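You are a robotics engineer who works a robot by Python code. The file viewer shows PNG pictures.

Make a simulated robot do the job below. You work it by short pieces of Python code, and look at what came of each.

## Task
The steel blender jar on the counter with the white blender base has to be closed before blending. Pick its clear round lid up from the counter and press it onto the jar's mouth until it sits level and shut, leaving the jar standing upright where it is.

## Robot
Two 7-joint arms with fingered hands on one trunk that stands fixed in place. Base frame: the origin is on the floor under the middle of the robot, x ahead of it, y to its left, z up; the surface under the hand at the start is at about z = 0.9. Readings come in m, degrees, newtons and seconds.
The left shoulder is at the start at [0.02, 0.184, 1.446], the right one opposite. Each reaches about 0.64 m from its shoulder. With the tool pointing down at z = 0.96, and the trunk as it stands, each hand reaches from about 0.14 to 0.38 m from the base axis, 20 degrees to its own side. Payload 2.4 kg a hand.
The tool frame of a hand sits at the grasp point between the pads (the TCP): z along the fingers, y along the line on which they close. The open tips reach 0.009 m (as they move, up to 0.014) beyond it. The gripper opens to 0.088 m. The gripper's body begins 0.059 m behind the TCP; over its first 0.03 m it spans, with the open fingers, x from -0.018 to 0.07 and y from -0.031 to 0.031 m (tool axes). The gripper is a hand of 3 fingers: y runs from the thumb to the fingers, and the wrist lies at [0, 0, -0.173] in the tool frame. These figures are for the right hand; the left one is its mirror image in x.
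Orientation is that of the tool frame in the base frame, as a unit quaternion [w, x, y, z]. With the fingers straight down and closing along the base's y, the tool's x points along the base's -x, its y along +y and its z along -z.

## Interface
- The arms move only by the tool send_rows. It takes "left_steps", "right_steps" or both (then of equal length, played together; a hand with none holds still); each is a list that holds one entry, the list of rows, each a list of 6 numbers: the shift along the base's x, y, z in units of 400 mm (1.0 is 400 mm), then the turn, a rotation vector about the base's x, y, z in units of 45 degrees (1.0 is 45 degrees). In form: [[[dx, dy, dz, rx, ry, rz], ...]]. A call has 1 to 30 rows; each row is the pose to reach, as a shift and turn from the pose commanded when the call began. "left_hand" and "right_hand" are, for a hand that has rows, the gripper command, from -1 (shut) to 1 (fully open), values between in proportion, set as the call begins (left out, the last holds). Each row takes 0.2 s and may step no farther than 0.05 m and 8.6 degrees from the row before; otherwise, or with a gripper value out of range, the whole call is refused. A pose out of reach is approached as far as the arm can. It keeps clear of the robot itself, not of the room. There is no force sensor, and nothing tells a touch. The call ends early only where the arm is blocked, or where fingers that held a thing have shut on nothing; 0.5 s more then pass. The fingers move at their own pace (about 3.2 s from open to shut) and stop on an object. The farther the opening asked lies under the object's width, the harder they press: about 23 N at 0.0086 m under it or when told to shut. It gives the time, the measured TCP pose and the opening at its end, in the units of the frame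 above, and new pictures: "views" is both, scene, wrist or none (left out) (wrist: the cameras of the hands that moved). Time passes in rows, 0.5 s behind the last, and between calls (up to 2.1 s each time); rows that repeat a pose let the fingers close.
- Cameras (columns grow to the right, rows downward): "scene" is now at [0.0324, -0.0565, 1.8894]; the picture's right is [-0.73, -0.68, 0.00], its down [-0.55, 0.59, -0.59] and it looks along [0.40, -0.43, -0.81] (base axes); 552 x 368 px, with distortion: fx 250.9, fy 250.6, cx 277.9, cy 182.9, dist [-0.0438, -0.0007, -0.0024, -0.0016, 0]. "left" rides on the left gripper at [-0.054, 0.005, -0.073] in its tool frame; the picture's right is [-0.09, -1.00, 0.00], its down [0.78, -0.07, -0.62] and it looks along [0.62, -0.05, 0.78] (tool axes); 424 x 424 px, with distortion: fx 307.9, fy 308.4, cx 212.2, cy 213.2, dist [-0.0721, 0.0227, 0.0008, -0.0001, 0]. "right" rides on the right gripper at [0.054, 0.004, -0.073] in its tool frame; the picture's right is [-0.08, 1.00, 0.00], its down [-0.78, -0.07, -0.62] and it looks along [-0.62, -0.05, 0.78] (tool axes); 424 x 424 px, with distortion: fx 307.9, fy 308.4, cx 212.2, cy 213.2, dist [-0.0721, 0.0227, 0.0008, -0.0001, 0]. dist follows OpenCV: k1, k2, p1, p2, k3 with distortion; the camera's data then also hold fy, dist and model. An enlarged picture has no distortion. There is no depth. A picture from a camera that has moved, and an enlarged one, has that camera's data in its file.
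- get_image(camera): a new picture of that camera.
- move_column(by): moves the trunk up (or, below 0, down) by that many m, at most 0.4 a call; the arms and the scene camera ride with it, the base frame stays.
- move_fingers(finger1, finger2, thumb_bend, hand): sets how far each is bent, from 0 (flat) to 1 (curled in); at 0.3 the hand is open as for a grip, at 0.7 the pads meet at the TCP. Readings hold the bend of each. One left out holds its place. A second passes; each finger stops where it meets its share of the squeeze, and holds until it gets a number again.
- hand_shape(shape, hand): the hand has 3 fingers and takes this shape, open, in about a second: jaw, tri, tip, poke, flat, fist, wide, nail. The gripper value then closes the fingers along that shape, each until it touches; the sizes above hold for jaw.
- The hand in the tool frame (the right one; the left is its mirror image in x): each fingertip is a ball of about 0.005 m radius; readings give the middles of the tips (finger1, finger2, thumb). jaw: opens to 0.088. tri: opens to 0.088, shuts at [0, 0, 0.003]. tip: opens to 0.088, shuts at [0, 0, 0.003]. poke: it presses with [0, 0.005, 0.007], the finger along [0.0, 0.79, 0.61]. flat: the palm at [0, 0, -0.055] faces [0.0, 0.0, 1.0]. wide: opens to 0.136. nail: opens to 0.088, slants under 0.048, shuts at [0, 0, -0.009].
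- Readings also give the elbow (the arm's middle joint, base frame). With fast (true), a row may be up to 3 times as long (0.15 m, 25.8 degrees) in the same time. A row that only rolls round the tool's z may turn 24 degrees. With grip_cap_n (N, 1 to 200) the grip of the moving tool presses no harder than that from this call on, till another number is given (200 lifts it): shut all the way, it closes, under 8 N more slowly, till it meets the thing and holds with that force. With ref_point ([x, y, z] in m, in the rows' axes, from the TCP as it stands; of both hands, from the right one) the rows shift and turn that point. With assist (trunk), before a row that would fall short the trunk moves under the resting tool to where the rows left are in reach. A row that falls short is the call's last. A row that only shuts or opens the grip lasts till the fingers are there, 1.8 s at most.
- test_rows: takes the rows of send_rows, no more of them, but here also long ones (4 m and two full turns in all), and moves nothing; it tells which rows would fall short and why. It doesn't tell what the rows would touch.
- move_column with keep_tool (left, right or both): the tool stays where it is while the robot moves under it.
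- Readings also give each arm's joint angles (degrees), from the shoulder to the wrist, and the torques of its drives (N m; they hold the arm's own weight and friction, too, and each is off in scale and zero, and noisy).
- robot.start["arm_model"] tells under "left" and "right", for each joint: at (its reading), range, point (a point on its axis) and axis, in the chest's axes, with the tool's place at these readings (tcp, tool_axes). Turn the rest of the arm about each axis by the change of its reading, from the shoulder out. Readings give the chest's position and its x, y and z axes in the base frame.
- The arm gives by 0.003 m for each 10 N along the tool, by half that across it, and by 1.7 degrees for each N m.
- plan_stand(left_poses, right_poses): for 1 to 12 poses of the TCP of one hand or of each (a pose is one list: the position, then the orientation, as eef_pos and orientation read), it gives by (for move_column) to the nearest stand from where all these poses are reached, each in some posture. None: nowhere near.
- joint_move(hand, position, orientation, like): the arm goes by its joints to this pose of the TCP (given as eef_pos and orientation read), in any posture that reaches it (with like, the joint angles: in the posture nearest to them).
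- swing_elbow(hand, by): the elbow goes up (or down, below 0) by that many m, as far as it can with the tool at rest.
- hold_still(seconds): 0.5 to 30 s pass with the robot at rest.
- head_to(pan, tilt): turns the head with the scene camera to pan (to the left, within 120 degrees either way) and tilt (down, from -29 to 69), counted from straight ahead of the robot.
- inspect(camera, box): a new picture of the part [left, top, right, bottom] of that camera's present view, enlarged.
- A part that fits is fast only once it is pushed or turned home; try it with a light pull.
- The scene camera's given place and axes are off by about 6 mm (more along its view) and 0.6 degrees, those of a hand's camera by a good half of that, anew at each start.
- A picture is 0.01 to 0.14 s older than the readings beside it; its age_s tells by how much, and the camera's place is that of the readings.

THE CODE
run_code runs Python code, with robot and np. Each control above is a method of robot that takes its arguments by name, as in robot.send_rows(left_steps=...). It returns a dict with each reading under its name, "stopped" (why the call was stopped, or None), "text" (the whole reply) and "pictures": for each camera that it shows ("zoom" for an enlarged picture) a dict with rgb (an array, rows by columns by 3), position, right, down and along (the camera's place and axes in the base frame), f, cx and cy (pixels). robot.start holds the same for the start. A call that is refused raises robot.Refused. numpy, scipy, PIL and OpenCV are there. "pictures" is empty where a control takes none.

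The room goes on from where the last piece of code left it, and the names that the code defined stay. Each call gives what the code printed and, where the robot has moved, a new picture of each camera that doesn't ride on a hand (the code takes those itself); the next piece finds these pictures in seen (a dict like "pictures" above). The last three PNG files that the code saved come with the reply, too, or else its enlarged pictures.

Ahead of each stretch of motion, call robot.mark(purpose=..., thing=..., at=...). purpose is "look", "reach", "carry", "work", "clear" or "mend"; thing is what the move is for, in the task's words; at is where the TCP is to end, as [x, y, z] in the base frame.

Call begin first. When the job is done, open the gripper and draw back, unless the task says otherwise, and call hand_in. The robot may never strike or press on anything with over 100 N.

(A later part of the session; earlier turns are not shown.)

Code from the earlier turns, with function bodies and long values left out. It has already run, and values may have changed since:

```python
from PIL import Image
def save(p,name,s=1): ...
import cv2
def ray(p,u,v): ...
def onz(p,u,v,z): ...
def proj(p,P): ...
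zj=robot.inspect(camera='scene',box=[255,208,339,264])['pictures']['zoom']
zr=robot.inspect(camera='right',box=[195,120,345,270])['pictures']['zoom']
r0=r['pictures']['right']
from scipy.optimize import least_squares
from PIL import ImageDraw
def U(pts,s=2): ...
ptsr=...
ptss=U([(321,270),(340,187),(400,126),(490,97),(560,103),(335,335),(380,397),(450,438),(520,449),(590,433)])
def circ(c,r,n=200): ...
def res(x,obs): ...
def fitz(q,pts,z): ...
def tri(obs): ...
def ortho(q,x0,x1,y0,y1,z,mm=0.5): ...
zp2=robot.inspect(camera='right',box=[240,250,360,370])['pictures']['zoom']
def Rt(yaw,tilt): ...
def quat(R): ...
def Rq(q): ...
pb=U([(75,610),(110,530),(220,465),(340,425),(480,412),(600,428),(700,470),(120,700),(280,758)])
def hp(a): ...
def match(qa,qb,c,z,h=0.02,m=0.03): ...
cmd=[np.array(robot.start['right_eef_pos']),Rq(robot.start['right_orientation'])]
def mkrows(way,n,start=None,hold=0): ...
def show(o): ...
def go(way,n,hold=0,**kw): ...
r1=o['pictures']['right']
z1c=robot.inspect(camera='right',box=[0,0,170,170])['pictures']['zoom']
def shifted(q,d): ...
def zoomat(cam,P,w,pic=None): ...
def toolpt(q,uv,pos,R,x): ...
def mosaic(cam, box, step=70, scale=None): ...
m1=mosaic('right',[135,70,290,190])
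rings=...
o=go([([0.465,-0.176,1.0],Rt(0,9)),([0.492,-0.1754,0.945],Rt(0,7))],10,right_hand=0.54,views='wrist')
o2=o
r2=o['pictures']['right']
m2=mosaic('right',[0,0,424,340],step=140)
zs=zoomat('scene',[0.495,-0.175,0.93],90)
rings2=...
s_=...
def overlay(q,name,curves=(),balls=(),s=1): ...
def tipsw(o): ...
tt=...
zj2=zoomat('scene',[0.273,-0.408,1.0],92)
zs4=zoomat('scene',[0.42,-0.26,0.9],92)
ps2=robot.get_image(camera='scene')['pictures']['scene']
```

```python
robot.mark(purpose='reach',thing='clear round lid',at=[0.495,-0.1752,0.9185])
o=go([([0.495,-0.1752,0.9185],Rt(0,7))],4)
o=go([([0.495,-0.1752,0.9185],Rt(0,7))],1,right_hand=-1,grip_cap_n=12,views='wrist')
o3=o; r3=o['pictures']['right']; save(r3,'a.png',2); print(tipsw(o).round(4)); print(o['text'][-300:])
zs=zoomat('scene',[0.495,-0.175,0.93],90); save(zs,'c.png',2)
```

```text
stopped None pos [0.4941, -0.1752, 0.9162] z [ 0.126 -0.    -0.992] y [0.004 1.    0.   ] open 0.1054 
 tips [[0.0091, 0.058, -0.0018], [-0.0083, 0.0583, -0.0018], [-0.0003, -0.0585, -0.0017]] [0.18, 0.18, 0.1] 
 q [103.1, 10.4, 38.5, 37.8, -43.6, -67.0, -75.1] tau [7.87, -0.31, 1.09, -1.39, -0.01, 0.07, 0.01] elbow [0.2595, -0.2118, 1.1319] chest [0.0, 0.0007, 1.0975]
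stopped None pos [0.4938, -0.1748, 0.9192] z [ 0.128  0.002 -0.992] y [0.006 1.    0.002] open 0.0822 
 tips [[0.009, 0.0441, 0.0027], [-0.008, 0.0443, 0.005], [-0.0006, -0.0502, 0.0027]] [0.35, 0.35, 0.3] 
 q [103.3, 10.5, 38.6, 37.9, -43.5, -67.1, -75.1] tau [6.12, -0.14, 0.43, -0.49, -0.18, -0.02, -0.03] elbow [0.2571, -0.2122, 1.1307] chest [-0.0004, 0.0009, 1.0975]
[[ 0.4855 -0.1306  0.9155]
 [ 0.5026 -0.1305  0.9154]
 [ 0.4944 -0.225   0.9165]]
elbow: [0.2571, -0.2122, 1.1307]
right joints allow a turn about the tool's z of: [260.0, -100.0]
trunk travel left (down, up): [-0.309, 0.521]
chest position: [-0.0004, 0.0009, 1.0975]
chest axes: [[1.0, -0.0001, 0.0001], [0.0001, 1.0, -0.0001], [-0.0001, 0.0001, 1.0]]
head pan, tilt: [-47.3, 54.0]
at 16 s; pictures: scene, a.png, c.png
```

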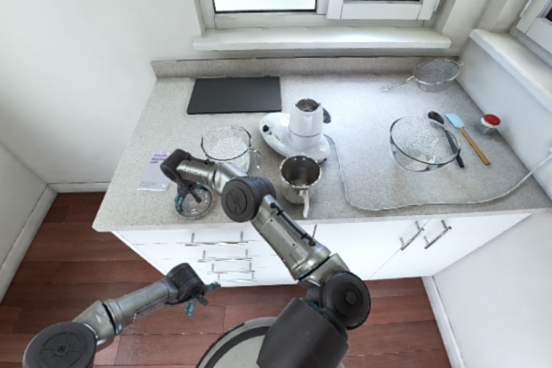

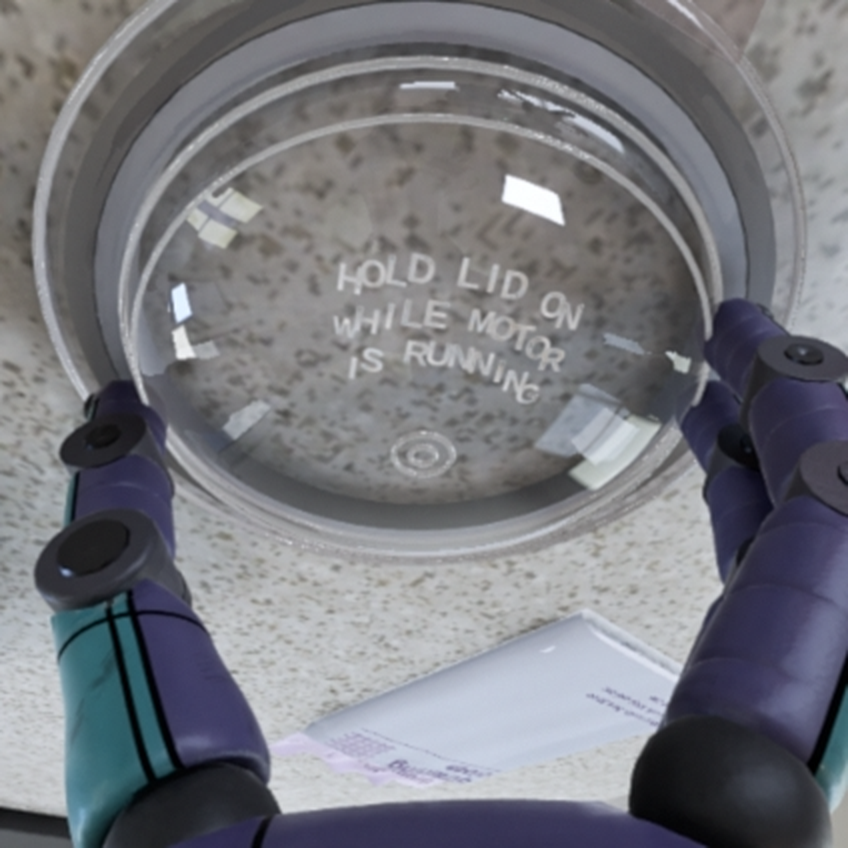

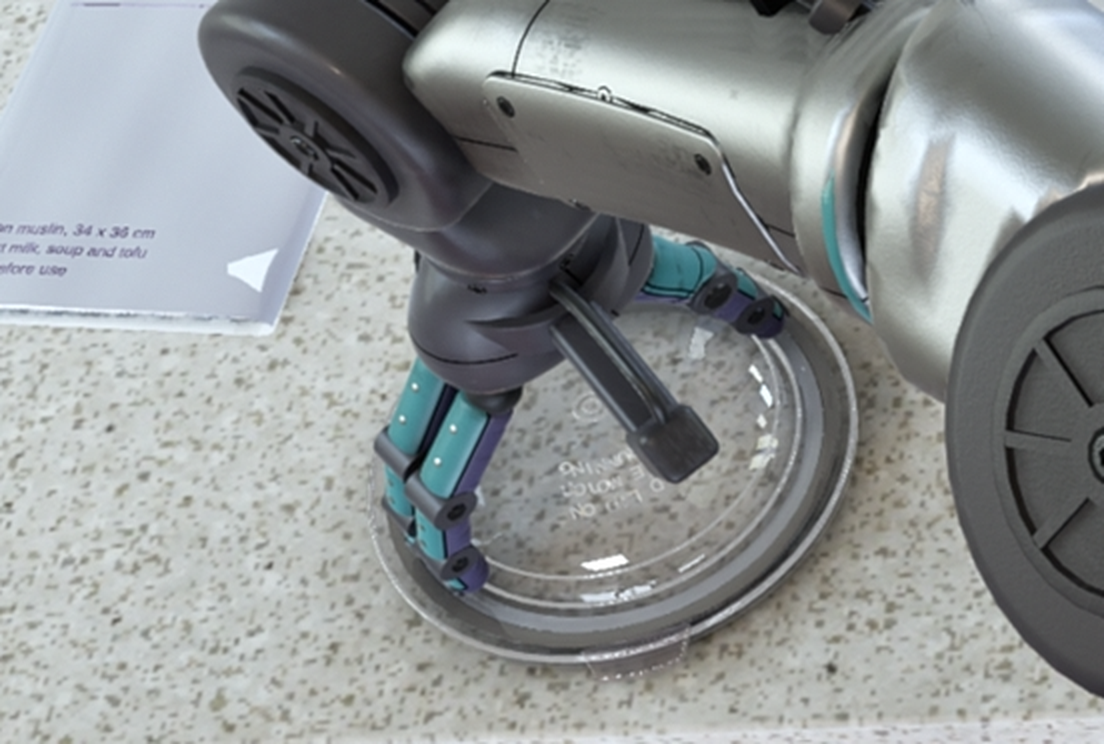

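```python
m3=mosaic('right',[0,0,424,280],step=140)
robot.mark(purpose='carry',thing='clear round lid',at=[0.487,-0.176,0.95])
o=go([([0.494,-0.1752,0.93],Rt(0,7)),([0.487,-0.176,0.95],Rt(0,7))],5,views='wrist')
o4=o; r4=o['pictures']['right']; save(r4,'a.png',2)
m4=mosaic('right',[0,0,424,280],step=140); save(m4,'b.png')
zs=zoomat('scene',[0.49,-0.175,0.95],90); save(zs,'c.png',2)
pj2=U([(305,335),(330,255),(400,185),(480,156),(550,150),(640,165),(740,220),(795,295),(806,350),(780,440),(700,512),(560,544),(440,516),(350,445),(315,385)])
for z in (1.01,1.02,1.03): print(z,fitz(zr,ptsr,z),fitz(zj2,pj2,z),fitz(zj,ptss,z))
for c in [(0.42,-0.25),(0.40,-0.24),(0.43,-0.27)]: print(match(z1c,zs4,c,0.9,h=0.012))
for c in [(0.2,-0.48),(0.22,-0.5),(0.18,-0.45)]: print(match(r0,zj2,c,0.9,h=0.012,m=0.02))
```

```text
stopped None pos [0.4863, -0.1762, 0.9485] z [ 0.128 -0.002 -0.992] y [ 0.004  1.    -0.002] open 0.0817 
 tips [[0.0083, 0.0421, 0.003], [-0.0078, 0.0435, 0.0039], [0.0001, -0.0491, 0.0029]] [0.36, 0.36, 0.3] 
 q [110.0, 12.6, 37.9, 45.0, -43.4, -68.2, -72.9] tau [8.02, 0.06, 1.26, -1.54, 0.0, 0.04, 0.03] elbow [0.2474, -0.2207, 1.1565] chest [0.0, 0.0007, 1.0975]
1.01 (array([ 0.292 , -0.4062,  0.0596]), 0.78) (array([ 0.2777, -0.4121,  0.0569]), 0.34) (array([ 0.2749, -0.4105,  0.0565]), 0.33)
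1.02 (array([ 0.283 , -0.4078,  0.0573]), 0.75) (array([ 0.2731, -0.4054,  0.0558]), 0.33) (array([ 0.2721, -0.4064,  0.0558]), 0.33)
1.03 (array([ 0.2739, -0.4094,  0.055 ]), 0.72) (array([ 0.2684, -0.3987,  0.0547]), 0.33) (array([ 0.2694, -0.4024,  0.0552]), 0.32)
(array([ 0.0017317 , -0.01707404]), 0.38108715415000916)
(array([0.00636311, 0.02869788]), 0.2780928909778595)
(array([ 0.01722146, -0.0285371 ]), 0.3139130771160126)
(array([-0.00727411,  0.00351911]), 0.9107067584991455)
(array([-0.00733093,  0.00396478]), 0.9312922358512878)
(array([-0.00795713,  0.00389295]), 0.29178544878959656)
at 18 s; pictures: scene, a.png, b.png, c.png
```

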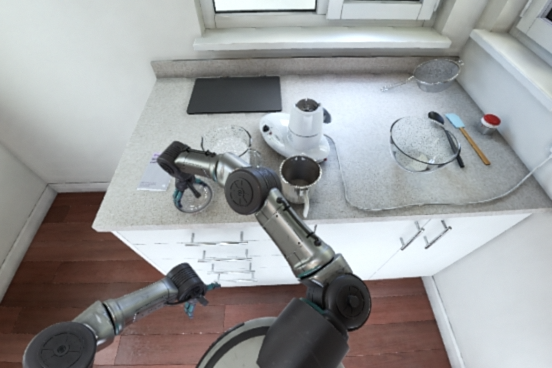

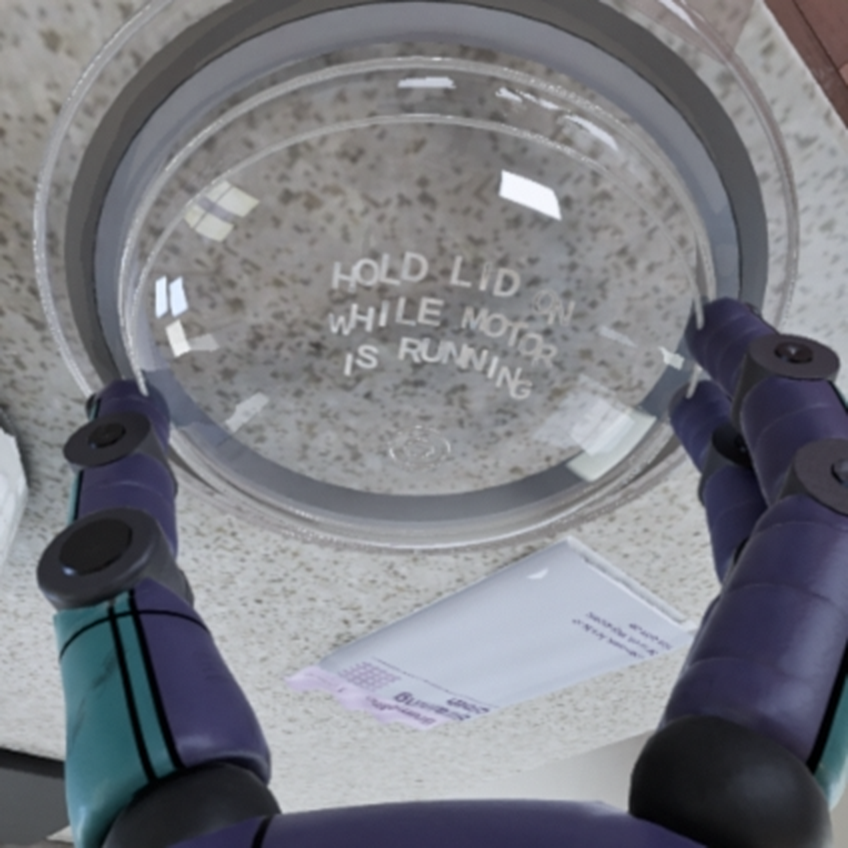

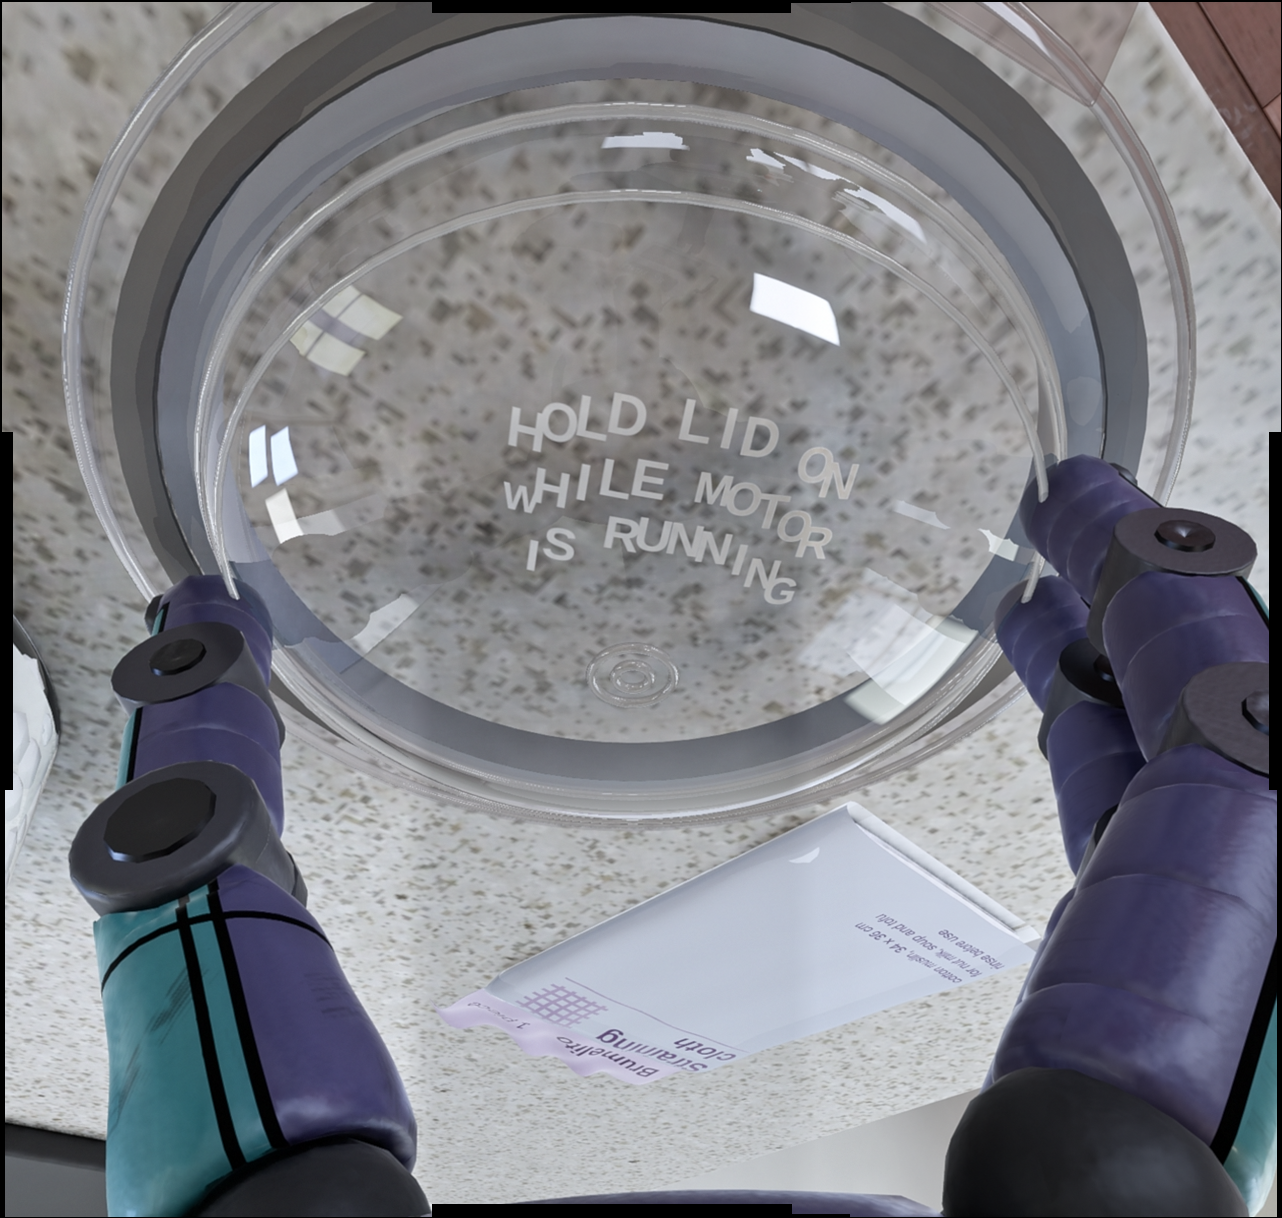

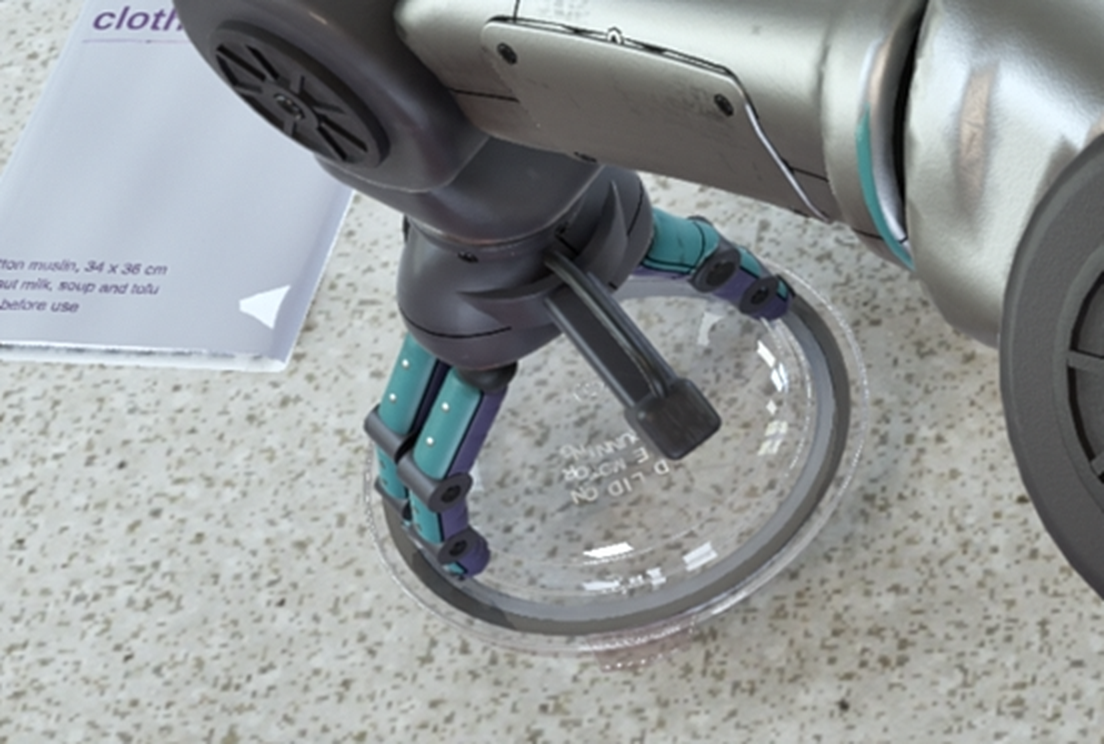

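```python
print('tower top',tri([(r0,U((272,697))),(ps2,(308,104))]))
w=[([0.435,-0.20,1.035],Rt(-5,7)),([0.36,-0.295,1.08],Rt(-20,7)),([0.278,-0.407,1.062],Rt(-40,7))]
print(robot.test_rows(right_steps=[mkrows(w,14)])['text'])
print(np.linalg.norm(np.diff(np.array(mkrows(w,14))[:,:3],axis=0),axis=1).max()*0.4)
def flow(qa,qb,pts,h=35,m=40):
    A=cv2.cvtColor(qa['rgb'],cv2.COLOR_RGB2GRAY).astype(np.float32);B=cv2.cvtColor(qb['rgb'],cv2.COLOR_RGB2GRAY).astype(np.float32)
    k=np.ones((9,9),np.uint8); A=cv2.morphologyEx(A,cv2.MORPH_TOPHAT,k);B=cv2.morphologyEx(B,cv2.MORPH_TOPHAT,k)
    for u,v in pts:
        cc=cv2.matchTemplate(B[v-h-m:v+h+m,u-h-m:u+h+m],A[v-h:v+h,u-h:u+h],cv2.TM_CCOEFF_NORMED); i,j=np.unravel_index(cc.argmax(),cc.shape); print((u,v),j-m,i-m,round(float(cc.max()),2))
flow(m3,m4,[(560,430),(760,560),(640,685),(560,540)])
save(m3,'a.png')
```

```text
tower top (array([ 0.38073633, -0.56186513,  1.09457813]), [0.0020880401439168266, 0.0020880401439169805])
every row is in reach
right fingertips at the last pose, as now bent (base frame): [[0.299, -0.37, 1.057], [0.312, -0.38, 1.058], [0.246, -0.445, 1.058]]
0.04270138897931271
(560, 430) -8 -2 0.91
(760, 560) -10 -6 0.91
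(640, 685) -6 -8 0.52
(560, 540) -7 -5 0.93
at 18 s; pictures: scene, a.png
```

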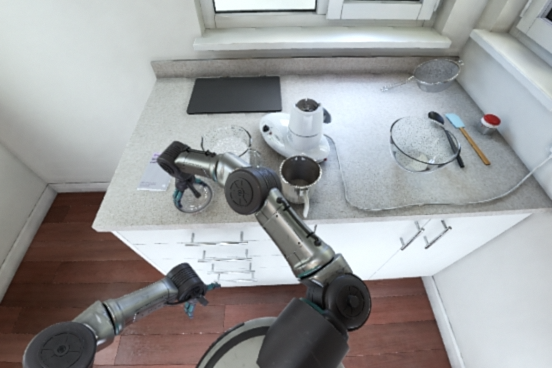

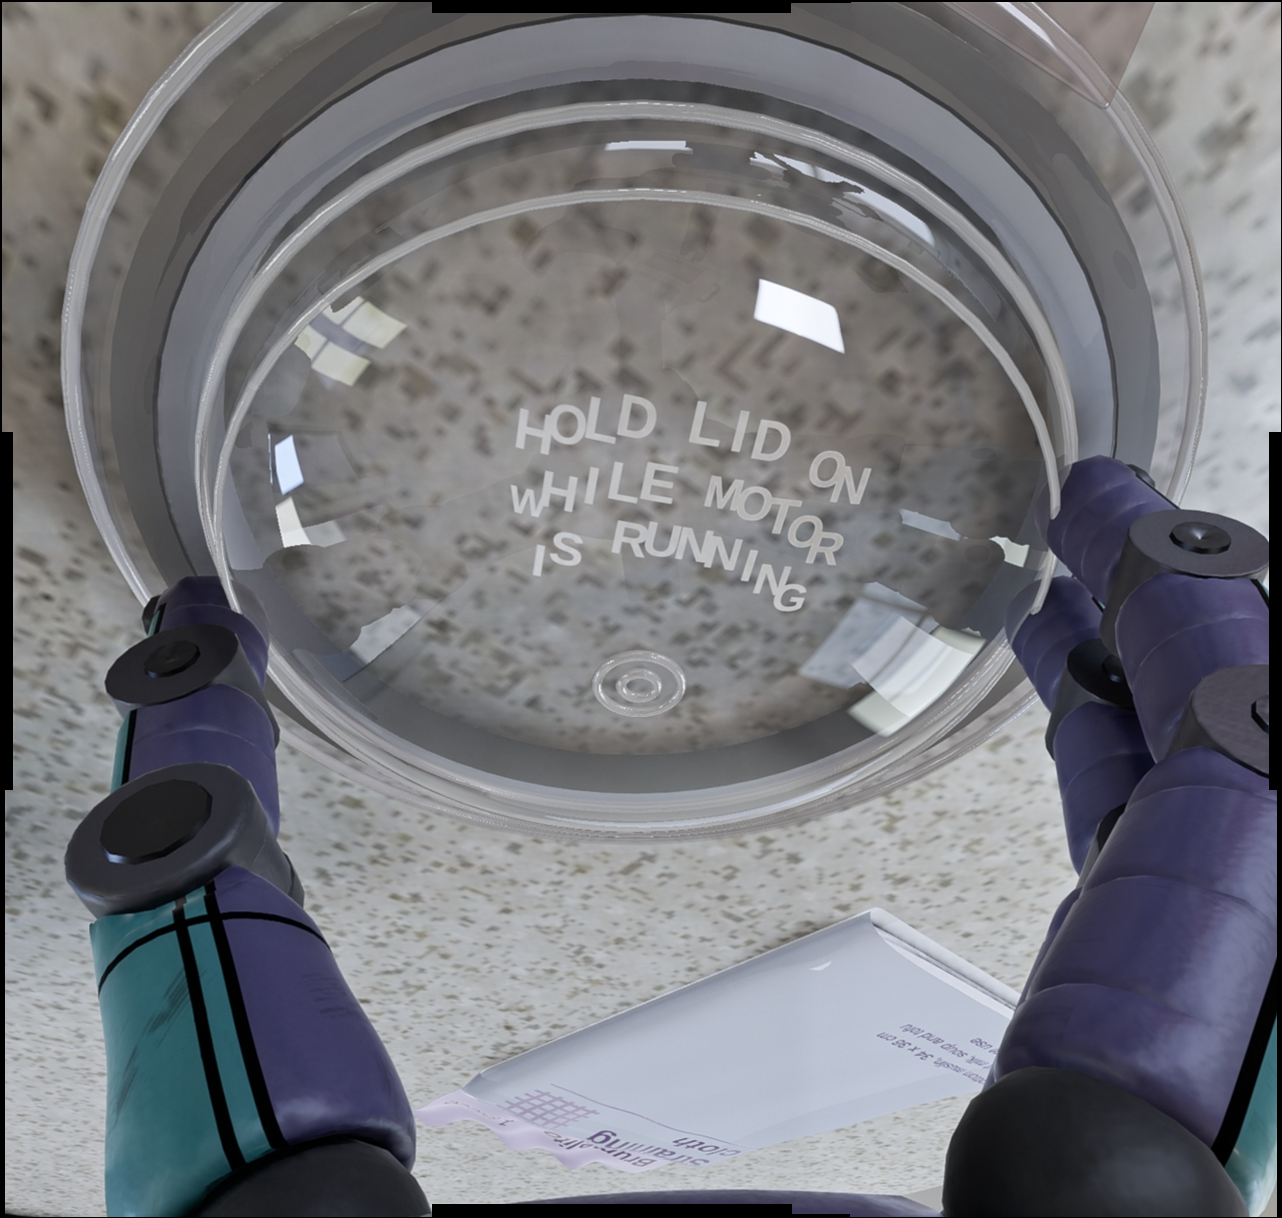

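```python
robot.mark(purpose='carry',thing='clear round lid',at=[0.279,-0.406,1.058])
w=[([0.445,-0.205,1.035],Rt(-5,7)),([0.365,-0.30,1.078],Rt(-20,7)),([0.279,-0.406,1.058],Rt(-40,7))]
o=go(w,15,views='wrist')
o5=o; r5=o['pictures']['right']
m5=mosaic('right',[0,0,424,280],step=140); save(m5,'b.png')
flow(m4,m5,[(560,430),(760,560),(635,677),(560,540)])
zs=zoomat('scene',[0.278,-0.407,1.03],100); save(zs,'c.png',2)
```

```text
stopped stopped in row 10 (right hand): the held thing left the tool; the commanded pose is now the measured one pos [0.345, -0.3238, 1.0741] z [ 0.113 -0.047 -0.993] y [0.409 0.912 0.004] open 0.0614 
 tips [[0.0086, 0.0298, 0.0028], [-0.0088, 0.0362, 0.0034], [0.0, -0.0393, 0.0035]] [0.47, 0.42, 0.39] 
 q [158.9, 46.0, 20.9, 89.3, -53.5, -79.2, -51.4] tau [3.8, -4.2, 2.36, -1.47, 0.05, -0.02, -0.03] elbow [0.1058, -0.3511, 1.2485] chest [-0.0003, -0.0002, 1.096]
(560, 430) 26 -14 0.27
(760, 560) -30 35 0.18
(635, 677) -10 -39 0.14
(560, 540) 40 -15 0.22
at 22 s; pictures: scene, b.png, c.png
```

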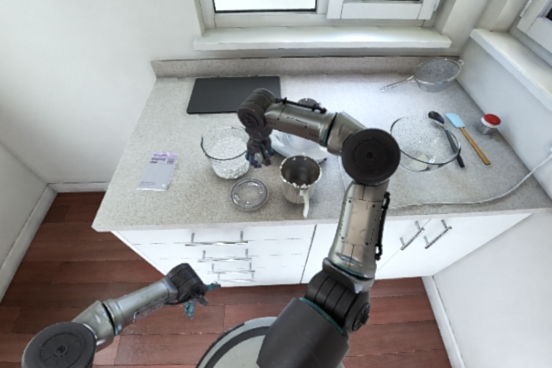

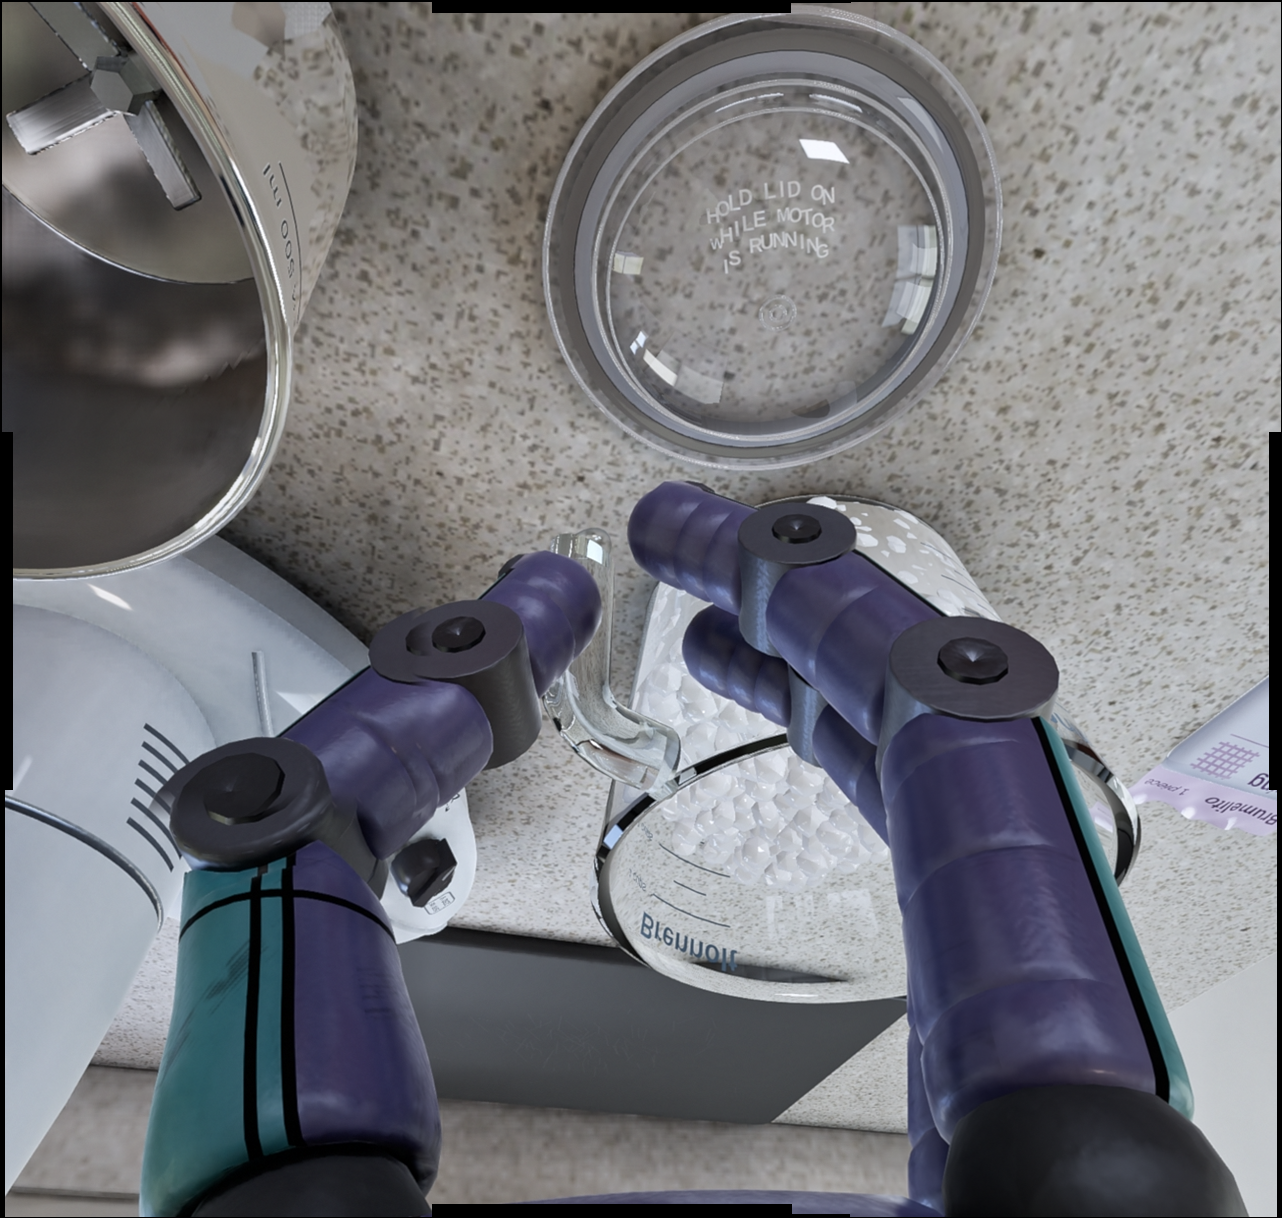

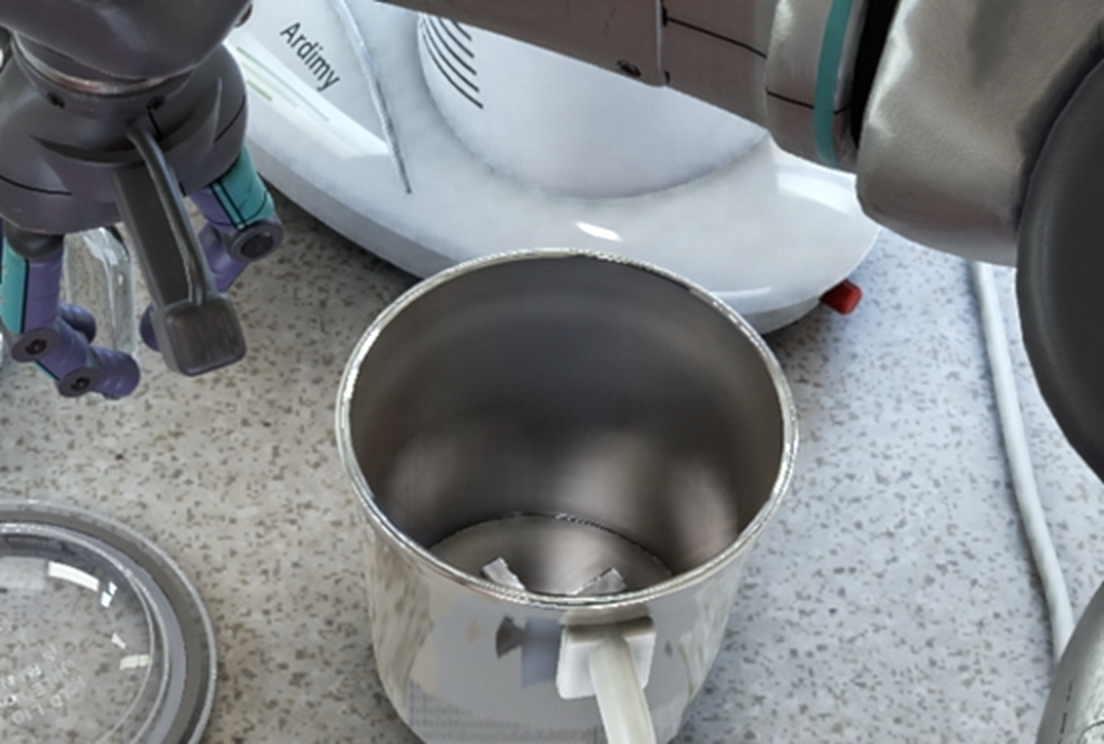

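```python
g=robot.get_image(camera='right'); print(g['text'][:200]); r5=g['pictures']['right']
m5=mosaic('right',[0,0,424,280],step=140)
ps5=robot.get_image(camera='scene')['pictures']['scene']
zl5=zoomat('scene',[0.385,-0.295,0.92],70,ps5); save(zl5,'a.png',2.5)
q=robot.inspect(camera='right',box=[170,0,340,170])['pictures']['zoom']; z5=q; save(q,'b.png',3)
A=Image.fromarray(ps2['rgb'][80:230,130:350]).resize((880,600),Image.LANCZOS);B=Image.fromarray(ps5['rgb'][80:230,130:350]).resize((880,600),Image.LANCZOS)
Image.fromarray(np.vstack([np.array(A),np.array(B)])).save('c.png')
print({k:v for k,v in m5.items() if k!='rgb'})
```

```text
taken
{'position': array([ 0.2907, -0.2938,  1.1395]), 'right': array([0.482 , 0.8761, 0.0144]), 'down': array([ 0.6101, -0.3474,  0.7121]), 'along': array([ 0.6288, -0.3345, -0.702 ]), 'f': np.float64(882.4166666666669), 'cx': np.float64(641.6089691636757), 'cy': np.float64(644.2653120296401), 'age_s': 0.035}
at 22 s; pictures: a.png, b.png, c.png
```

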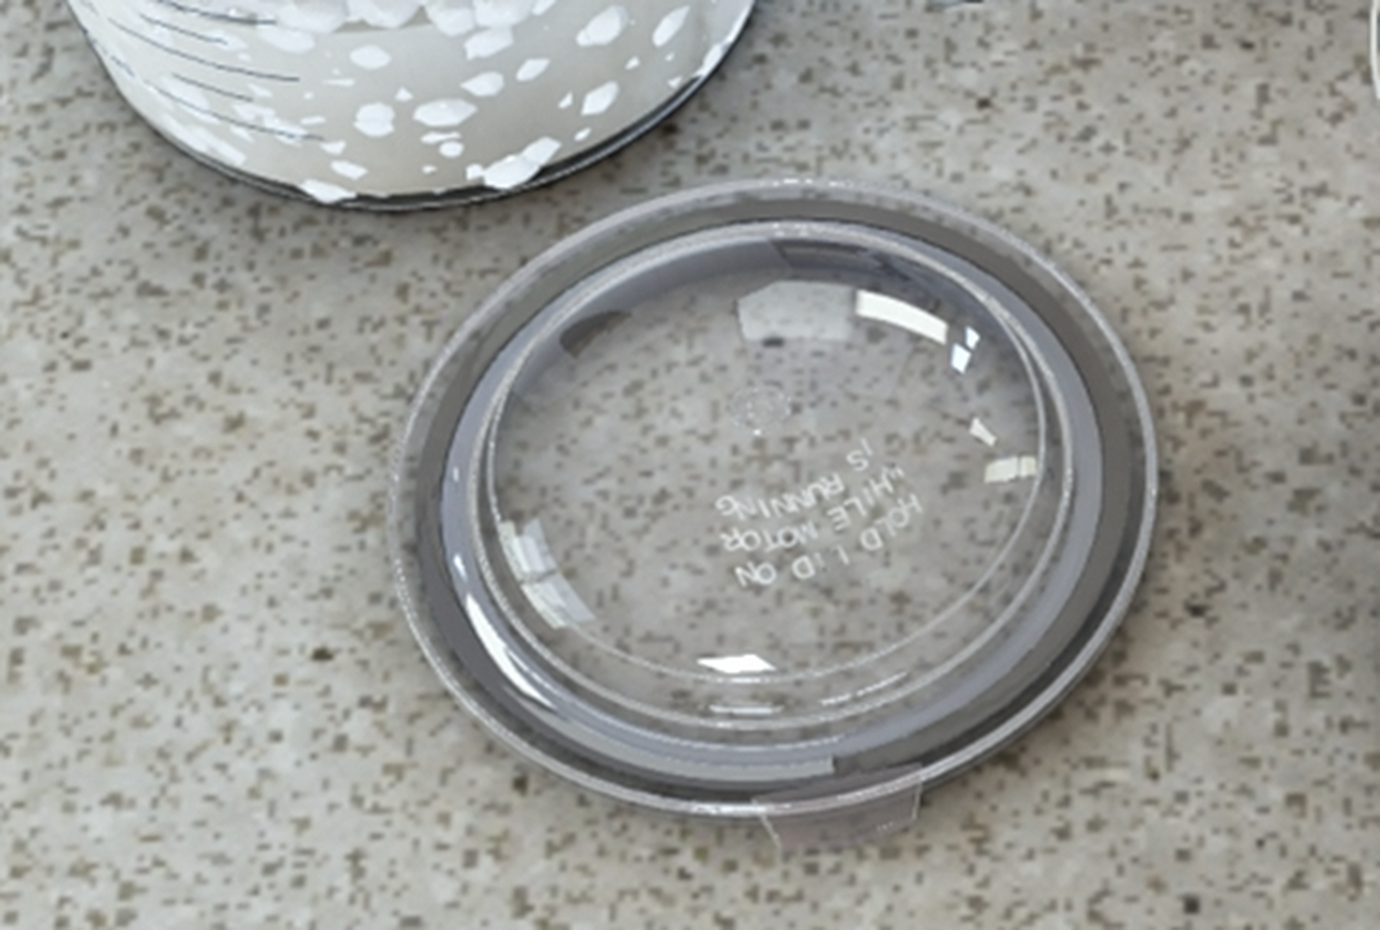

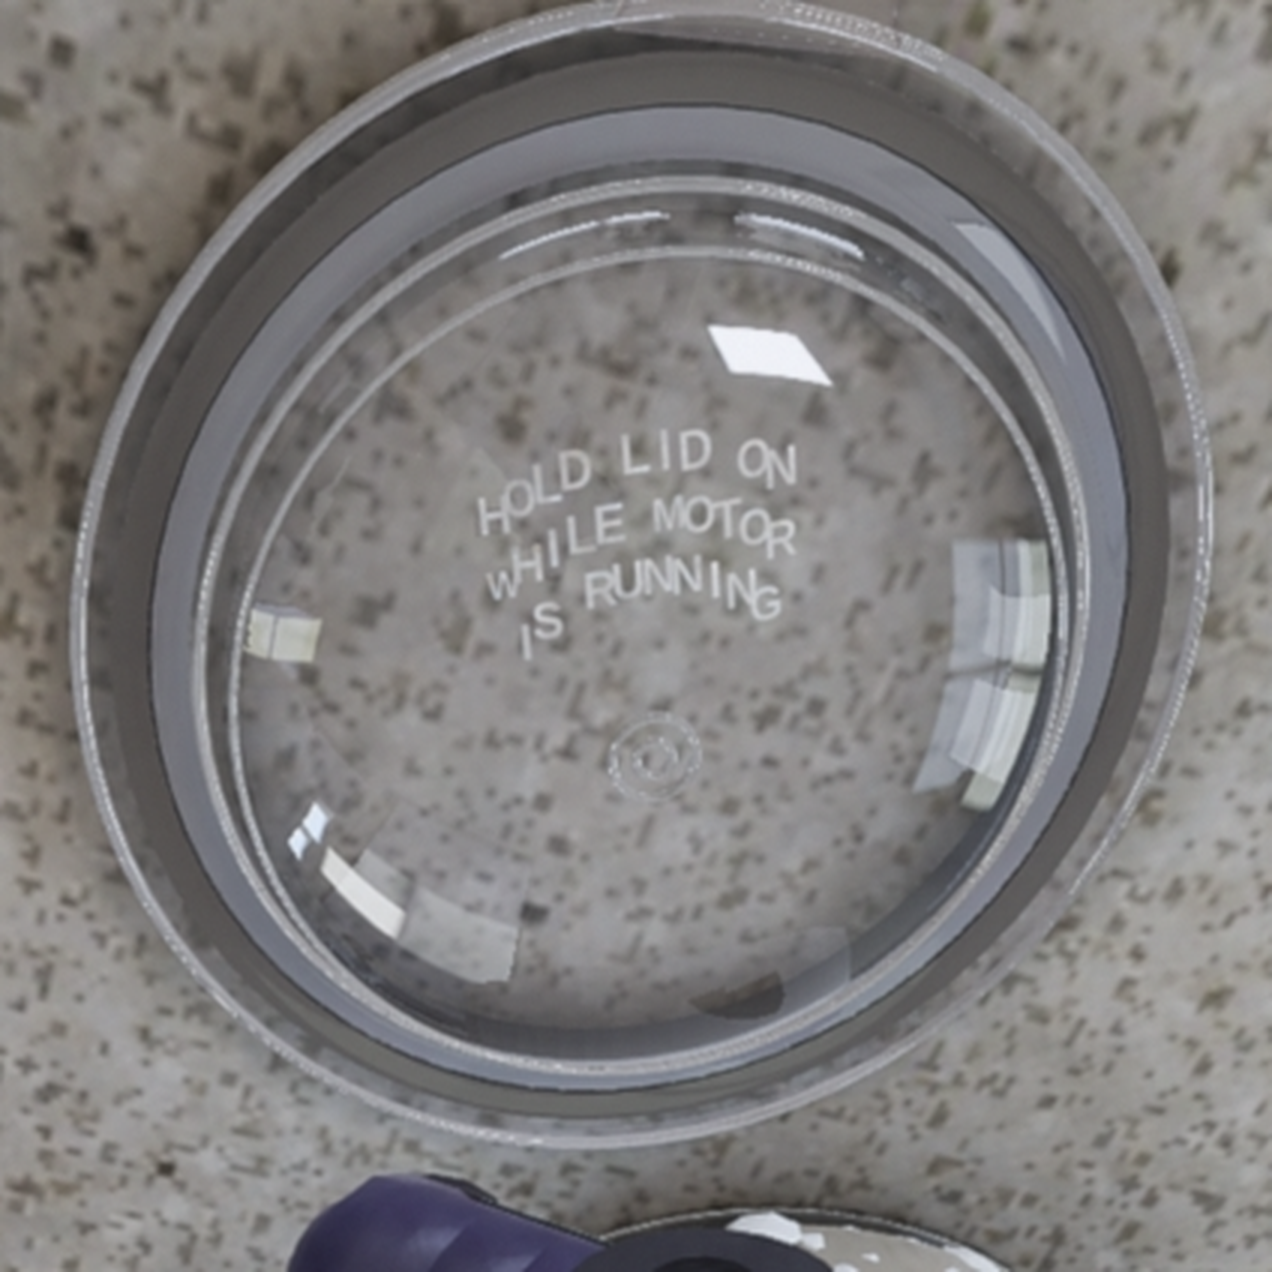

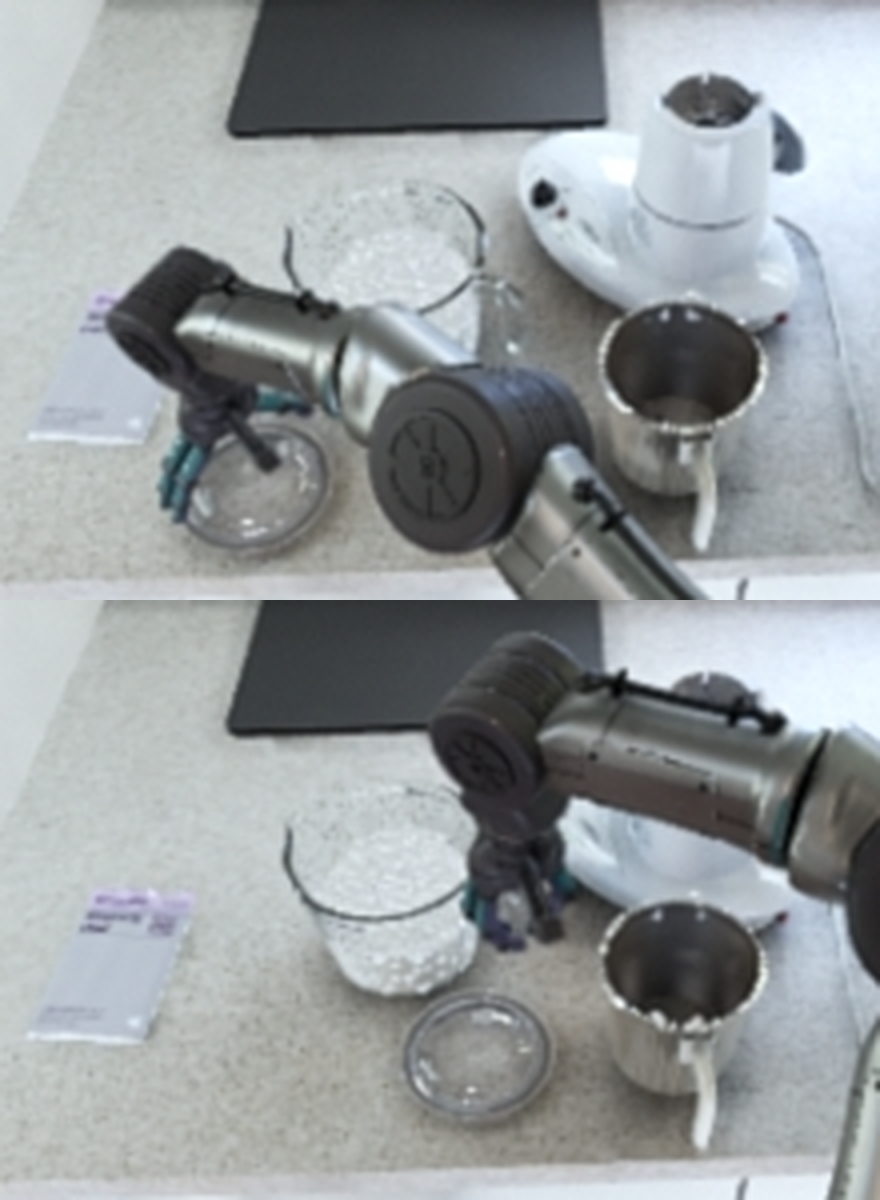

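```python
obs={
'm1':(m1,{k:U(rings[k],1.5) for k in('flangetop','g1','d1','d2','g2')},U((816,867),1.5)),
'm2':(m2,{k:np.array(v,float) for k,v in rings2.items()},np.array((654,541.))),
'z5':(z5,{'flangetop':U([(78,630),(130,370),(280,168),(500,32),(900,40),(1075,190),(1180,380),(1206,520),(1150,780),(1070,898),(800,1102),(570,1143),(400,1115),(230,1010),(110,810)],3),
 'g1':U([(151,650),(200,420),(350,240),(560,122),(700,106),(880,145),(1030,270),(1127,540),(1075,790),(930,975),(760,1068),(590,1092),(400,1055),(235,920)],3),
 'd1':U([(200,670),(250,460),(380,300),(560,200),(700,183),(870,222),(1005,350),(1083,580),(1050,760),(225,810)],3),
 'd2':U([(234,700),(280,515),(400,365),(560,270),(700,252),(860,290),(990,410),(1064,620),(1035,770),(260,840),(600,1068)],3)},U((655,757),3)),
'm3':(m3,{'flangetop':np.array([(70,340),(100,180),(175,75),(250,10),(1040,35),(1165,195),(1201,350),(1185,470),(90,490),(130,580),(640,836)],float),
 'g1':np.array([(158,400),(200,250),(320,112),(480,35),(640,15),(820,42),(980,135),(1085,280),(1114,420),(180,535)],float),
 'd1':np.array([(203,470),(240,320),(350,200),(500,128),(640,110),(800,130),(940,205),(1040,325),(1072,440)],float),
 'd2':np.array([(218,520),(260,385),(360,280),(500,212),(640,194),(790,214),(920,278),(1020,385),(1056,490)],float)},np.array((638.5,684))),
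'm4':(m4,{'flangetop':np.array([(70,340),(100,180),(175,75),(250,7),(1030,35),(1155,195),(1189,350),(1172,470),(92,490),(135,580),(640,822)],float),
 'g1':np.array([(157,400),(200,245),(320,110),(480,35),(630,15),(820,46),(980,145),(1075,285),(1103,420),(180,535)],float),
 'd1':np.array([(201,460),(240,318),(350,197),(500,126),(630,109),(800,134),(935,208),(1030,325),(1060,440)],float),
 'd2':np.array([(217,510),(260,380),(360,276),(500,211),(630,194),(790,217),(915,282),(1010,385),(1044,490)],float)},np.array((632,676.)))}
names=['flangetop','g1','g2','d1','d2']
def ringres(q,pts,c,n,h,r):
    out=[]
    for u,v in pts:
        o_,d=ray(q,u,v); cc=c+n*h; t=((cc-o_)@n)/(d@n); out.append(np.linalg.norm(o_+d*t-cc)-r)
    return out
def nrm(a,b): n=np.array([a,b,1.]); return n/np.linalg.norm(n)
def lidres(q,rs,logo,pose,model):
    c=np.array(pose[:3]); n=nrm(*pose[3:5]); out=[]
    for k,pts in rs.items(): out+=ringres(q,pts,c,n,*model[k])
    if logo is not None:
        o_,d=ray(q,*logo); out+=list(2*np.cross(c+n*model['top']-o_,d))
    return out
def unpack(x): return {'flangetop':(0,0.0583),'g1':x[0:2],'g2':x[2:4],'d1':x[4:6],'d2':x[6:8],'top':x[8]}
init={'m1':[0.495,-0.175,0.91],'m2':[0.495,-0.175,0.91],'z5':[0.39,-0.29,0.91],'m3':[0.495,-0.175,0.91],'m4':[0.487,-0.176,0.94]}
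def allres(x):
    out=[]
    for i,k in enumerate(obs): out+=lidres(*obs[k],x[9+5*i:14+5*i],unpack(x))
    return np.array(out)*1000
x0=np.r_[[0,0.05,0,0.055,0.003,0.046,0.01,0.042,0.02],np.concatenate([init[k]+[0,0] for k in obs])]
sa=least_squares(allres,x0,loss='soft_l1',f_scale=0.3,x_scale=0.01); model=unpack(sa.x); print({k:np.round(v,4) for k,v in model.items()},np.std(sa.fun))
for i,k in enumerate(obs):
    xx=sa.x[9+5*i:14+5*i]; print(k,xx[:3].round(4),np.degrees(xx[3:]).round(1))
print(tipsw(o3).round(4),tipsw(o4).round(4))
pj5=np.array([(130,3),(200,110),(250,205),(285,290),(293,360),(280,440),(240,510),(170,560),(90,578),(20,580)],float)
s_=least_squares(res,[0.28,-0.4,1.0,0.055],args=([(zr,ptsr),(m5,pj5)],)); print('jar',s_.x.round(4),np.round(s_.fun*1000,1))
for c in [(0.345,-0.36),(0.37,-0.37),(0.43,-0.21),(0.45,-0.23),(0.41,-0.2)]:
  for q in (r1,r0):
    d,cc=match(m5,q,c,0.9,h=0.012,m=0.01)
    if cc>0.6: print(c,d.round(4),round(cc,2),tri([(m5,proj(m5,[*c,0.9])[0]),(q,proj(q,[*(c+d),0.9])[0])]))
```

```text
{'flangetop': array([0.    , 0.0583]), 'g1': array([-0.0002,  0.0508]), 'g2': array([-0.0006,  0.0549]), 'd1': array([0.0027, 0.0455]), 'd2': array([0.0096, 0.0417]), 'top': np.float64(0.0195)} 0.5143839521948009
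m1 [ 0.4953 -0.1753  0.9095] [-0.3 -0.8]
m2 [ 0.4956 -0.1757  0.9087] [-0.9 -0.6]
z5 [ 0.3938 -0.3089  0.91  ] [-1.  -0.2]
m3 [ 0.496  -0.1769  0.9074] [-0.1 -0. ]
m4 [ 0.4895 -0.1783  0.9378] [1.1 0. ]
[[ 0.4855 -0.1306  0.9155]
 [ 0.5026 -0.1305  0.9154]
 [ 0.4944 -0.225   0.9165]] [[ 0.4786 -0.1341  0.9444]
 [ 0.4947 -0.1327  0.9456]
 [ 0.4864 -0.2253  0.9457]]
jar [ 0.2819 -0.4077  1.0208  0.0569] [ 0.   0.2  1.   1.1  0.  -0.6 -0.9 -0.9  0.4  1.6  1.2 -0.  -0.5 -0.
 -0.6 -0.4  0.7  0.6  0.1 -0.1 -0.3 -1.1 -1.3]
(0.43, -0.21) [-0.0012  0.0006] 0.93 (array([ 0.42985932, -0.20967182,  0.89910696]), [0.0005687818534781705, 0.0005687818534781742])
(0.45, -0.23) [-0.0014  0.0006] 0.8 (array([ 0.44975688, -0.22978627,  0.89922777]), [0.0006221999004408273, 0.0006221999004409086])
(0.41, -0.2) [-0.001   0.0006] 0.95 (array([ 0.40984742, -0.19964298,  0.89917832]), [0.0005065827419073181, 0.0005065827419070281])
at 22 s; pictures: none, as the robot has not moved
```

```python
pc=np.array([(592,880),(610,825),(700,765),(780,735),(1100,755),(1138,830),(1125,875),(610,935),(680,978),(800,1001),(890,999)],float)
s_=least_squares(res,[0.51,-0.34,1.02,0.075],args=([(m5,pc),(zp2,pb)],)); print('jug',s_.x.round(4),np.round(s_.fun*1000,1))
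print('gap',np.hypot(s_.x[0]-0.3938,s_.x[1]+0.3089)-s_.x[3])
print('handle end',tri([(m5,(590,538)),(zj2,U((55,305)))]))
print('handle knee',tri([(m5,(580,735)),(zj2,U((55,120)))]))
zw=zoomat('scene',[0.33,-0.32,1.18],110,ps5); save(zw,'a.png',2)
cmd[0]=np.array(o5['right_eef_pos']); cmd[1]=Rq(o5['right_orientation'])
Rn=cmd[1]
def ringtool(zz,rr): 
    t=np.linspace(0,6.28,60); return cmd[0]+np.stack([rr*np.cos(t),rr*np.sin(t),np.full(60,zz)],1)@Rn.T
overlay(shifted(zw,[0.004,-0.002,0]),'a.png',curves=[ringtool(-0.09,0.031),ringtool(-0.118,0.035)],balls=[(cmd[0]-0.173*Rn[:,2],0.04)],s=2)
Rg=Rt(-28,0)
print(robot.test_rows(right_steps=[mkrows([([0.394,-0.309,0.918],Rg),([0.36,-0.33,1.05],Rg),([0.281,-0.408,1.05],Rg),([0.281,-0.408,1.02],Rg)],30)])['text'])
print(robot.test_rows(right_steps=[mkrows([([0.281,-0.408,1.09],Rg)],10)])['text'])
```

```text
jug [ 0.5229 -0.349   1.0131  0.0765] [-0.4  2.   1.   1.5  1.9 -1.2 -1.6 -0.9 -2.2 -0.5  2.6  0.1  1.2 -1.4
 -0.9 -1.  -1.1  0.   0.3  0.4]
gap 0.05874548272250793
handle end (array([ 0.39542044, -0.36313862,  0.97464253]), [0.004754698050965905, 0.004754698050965956])
handle knee (array([ 0.37089299, -0.34772173,  1.06303204]), [0.0013152358761111095, 0.0013152358761108784])
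every row is in reach
right fingertips at the last pose, as now bent (base frame): [[0.274, -0.403, 1.016], [0.291, -0.406, 1.016], [0.275, -0.419, 1.017]]
every row is in reach
right fingertips at the last pose, as now bent (base frame): [[0.274, -0.403, 1.086], [0.291, -0.406, 1.086], [0.275, -0.419, 1.087]]
at 22 s; pictures: scene, a.png
```

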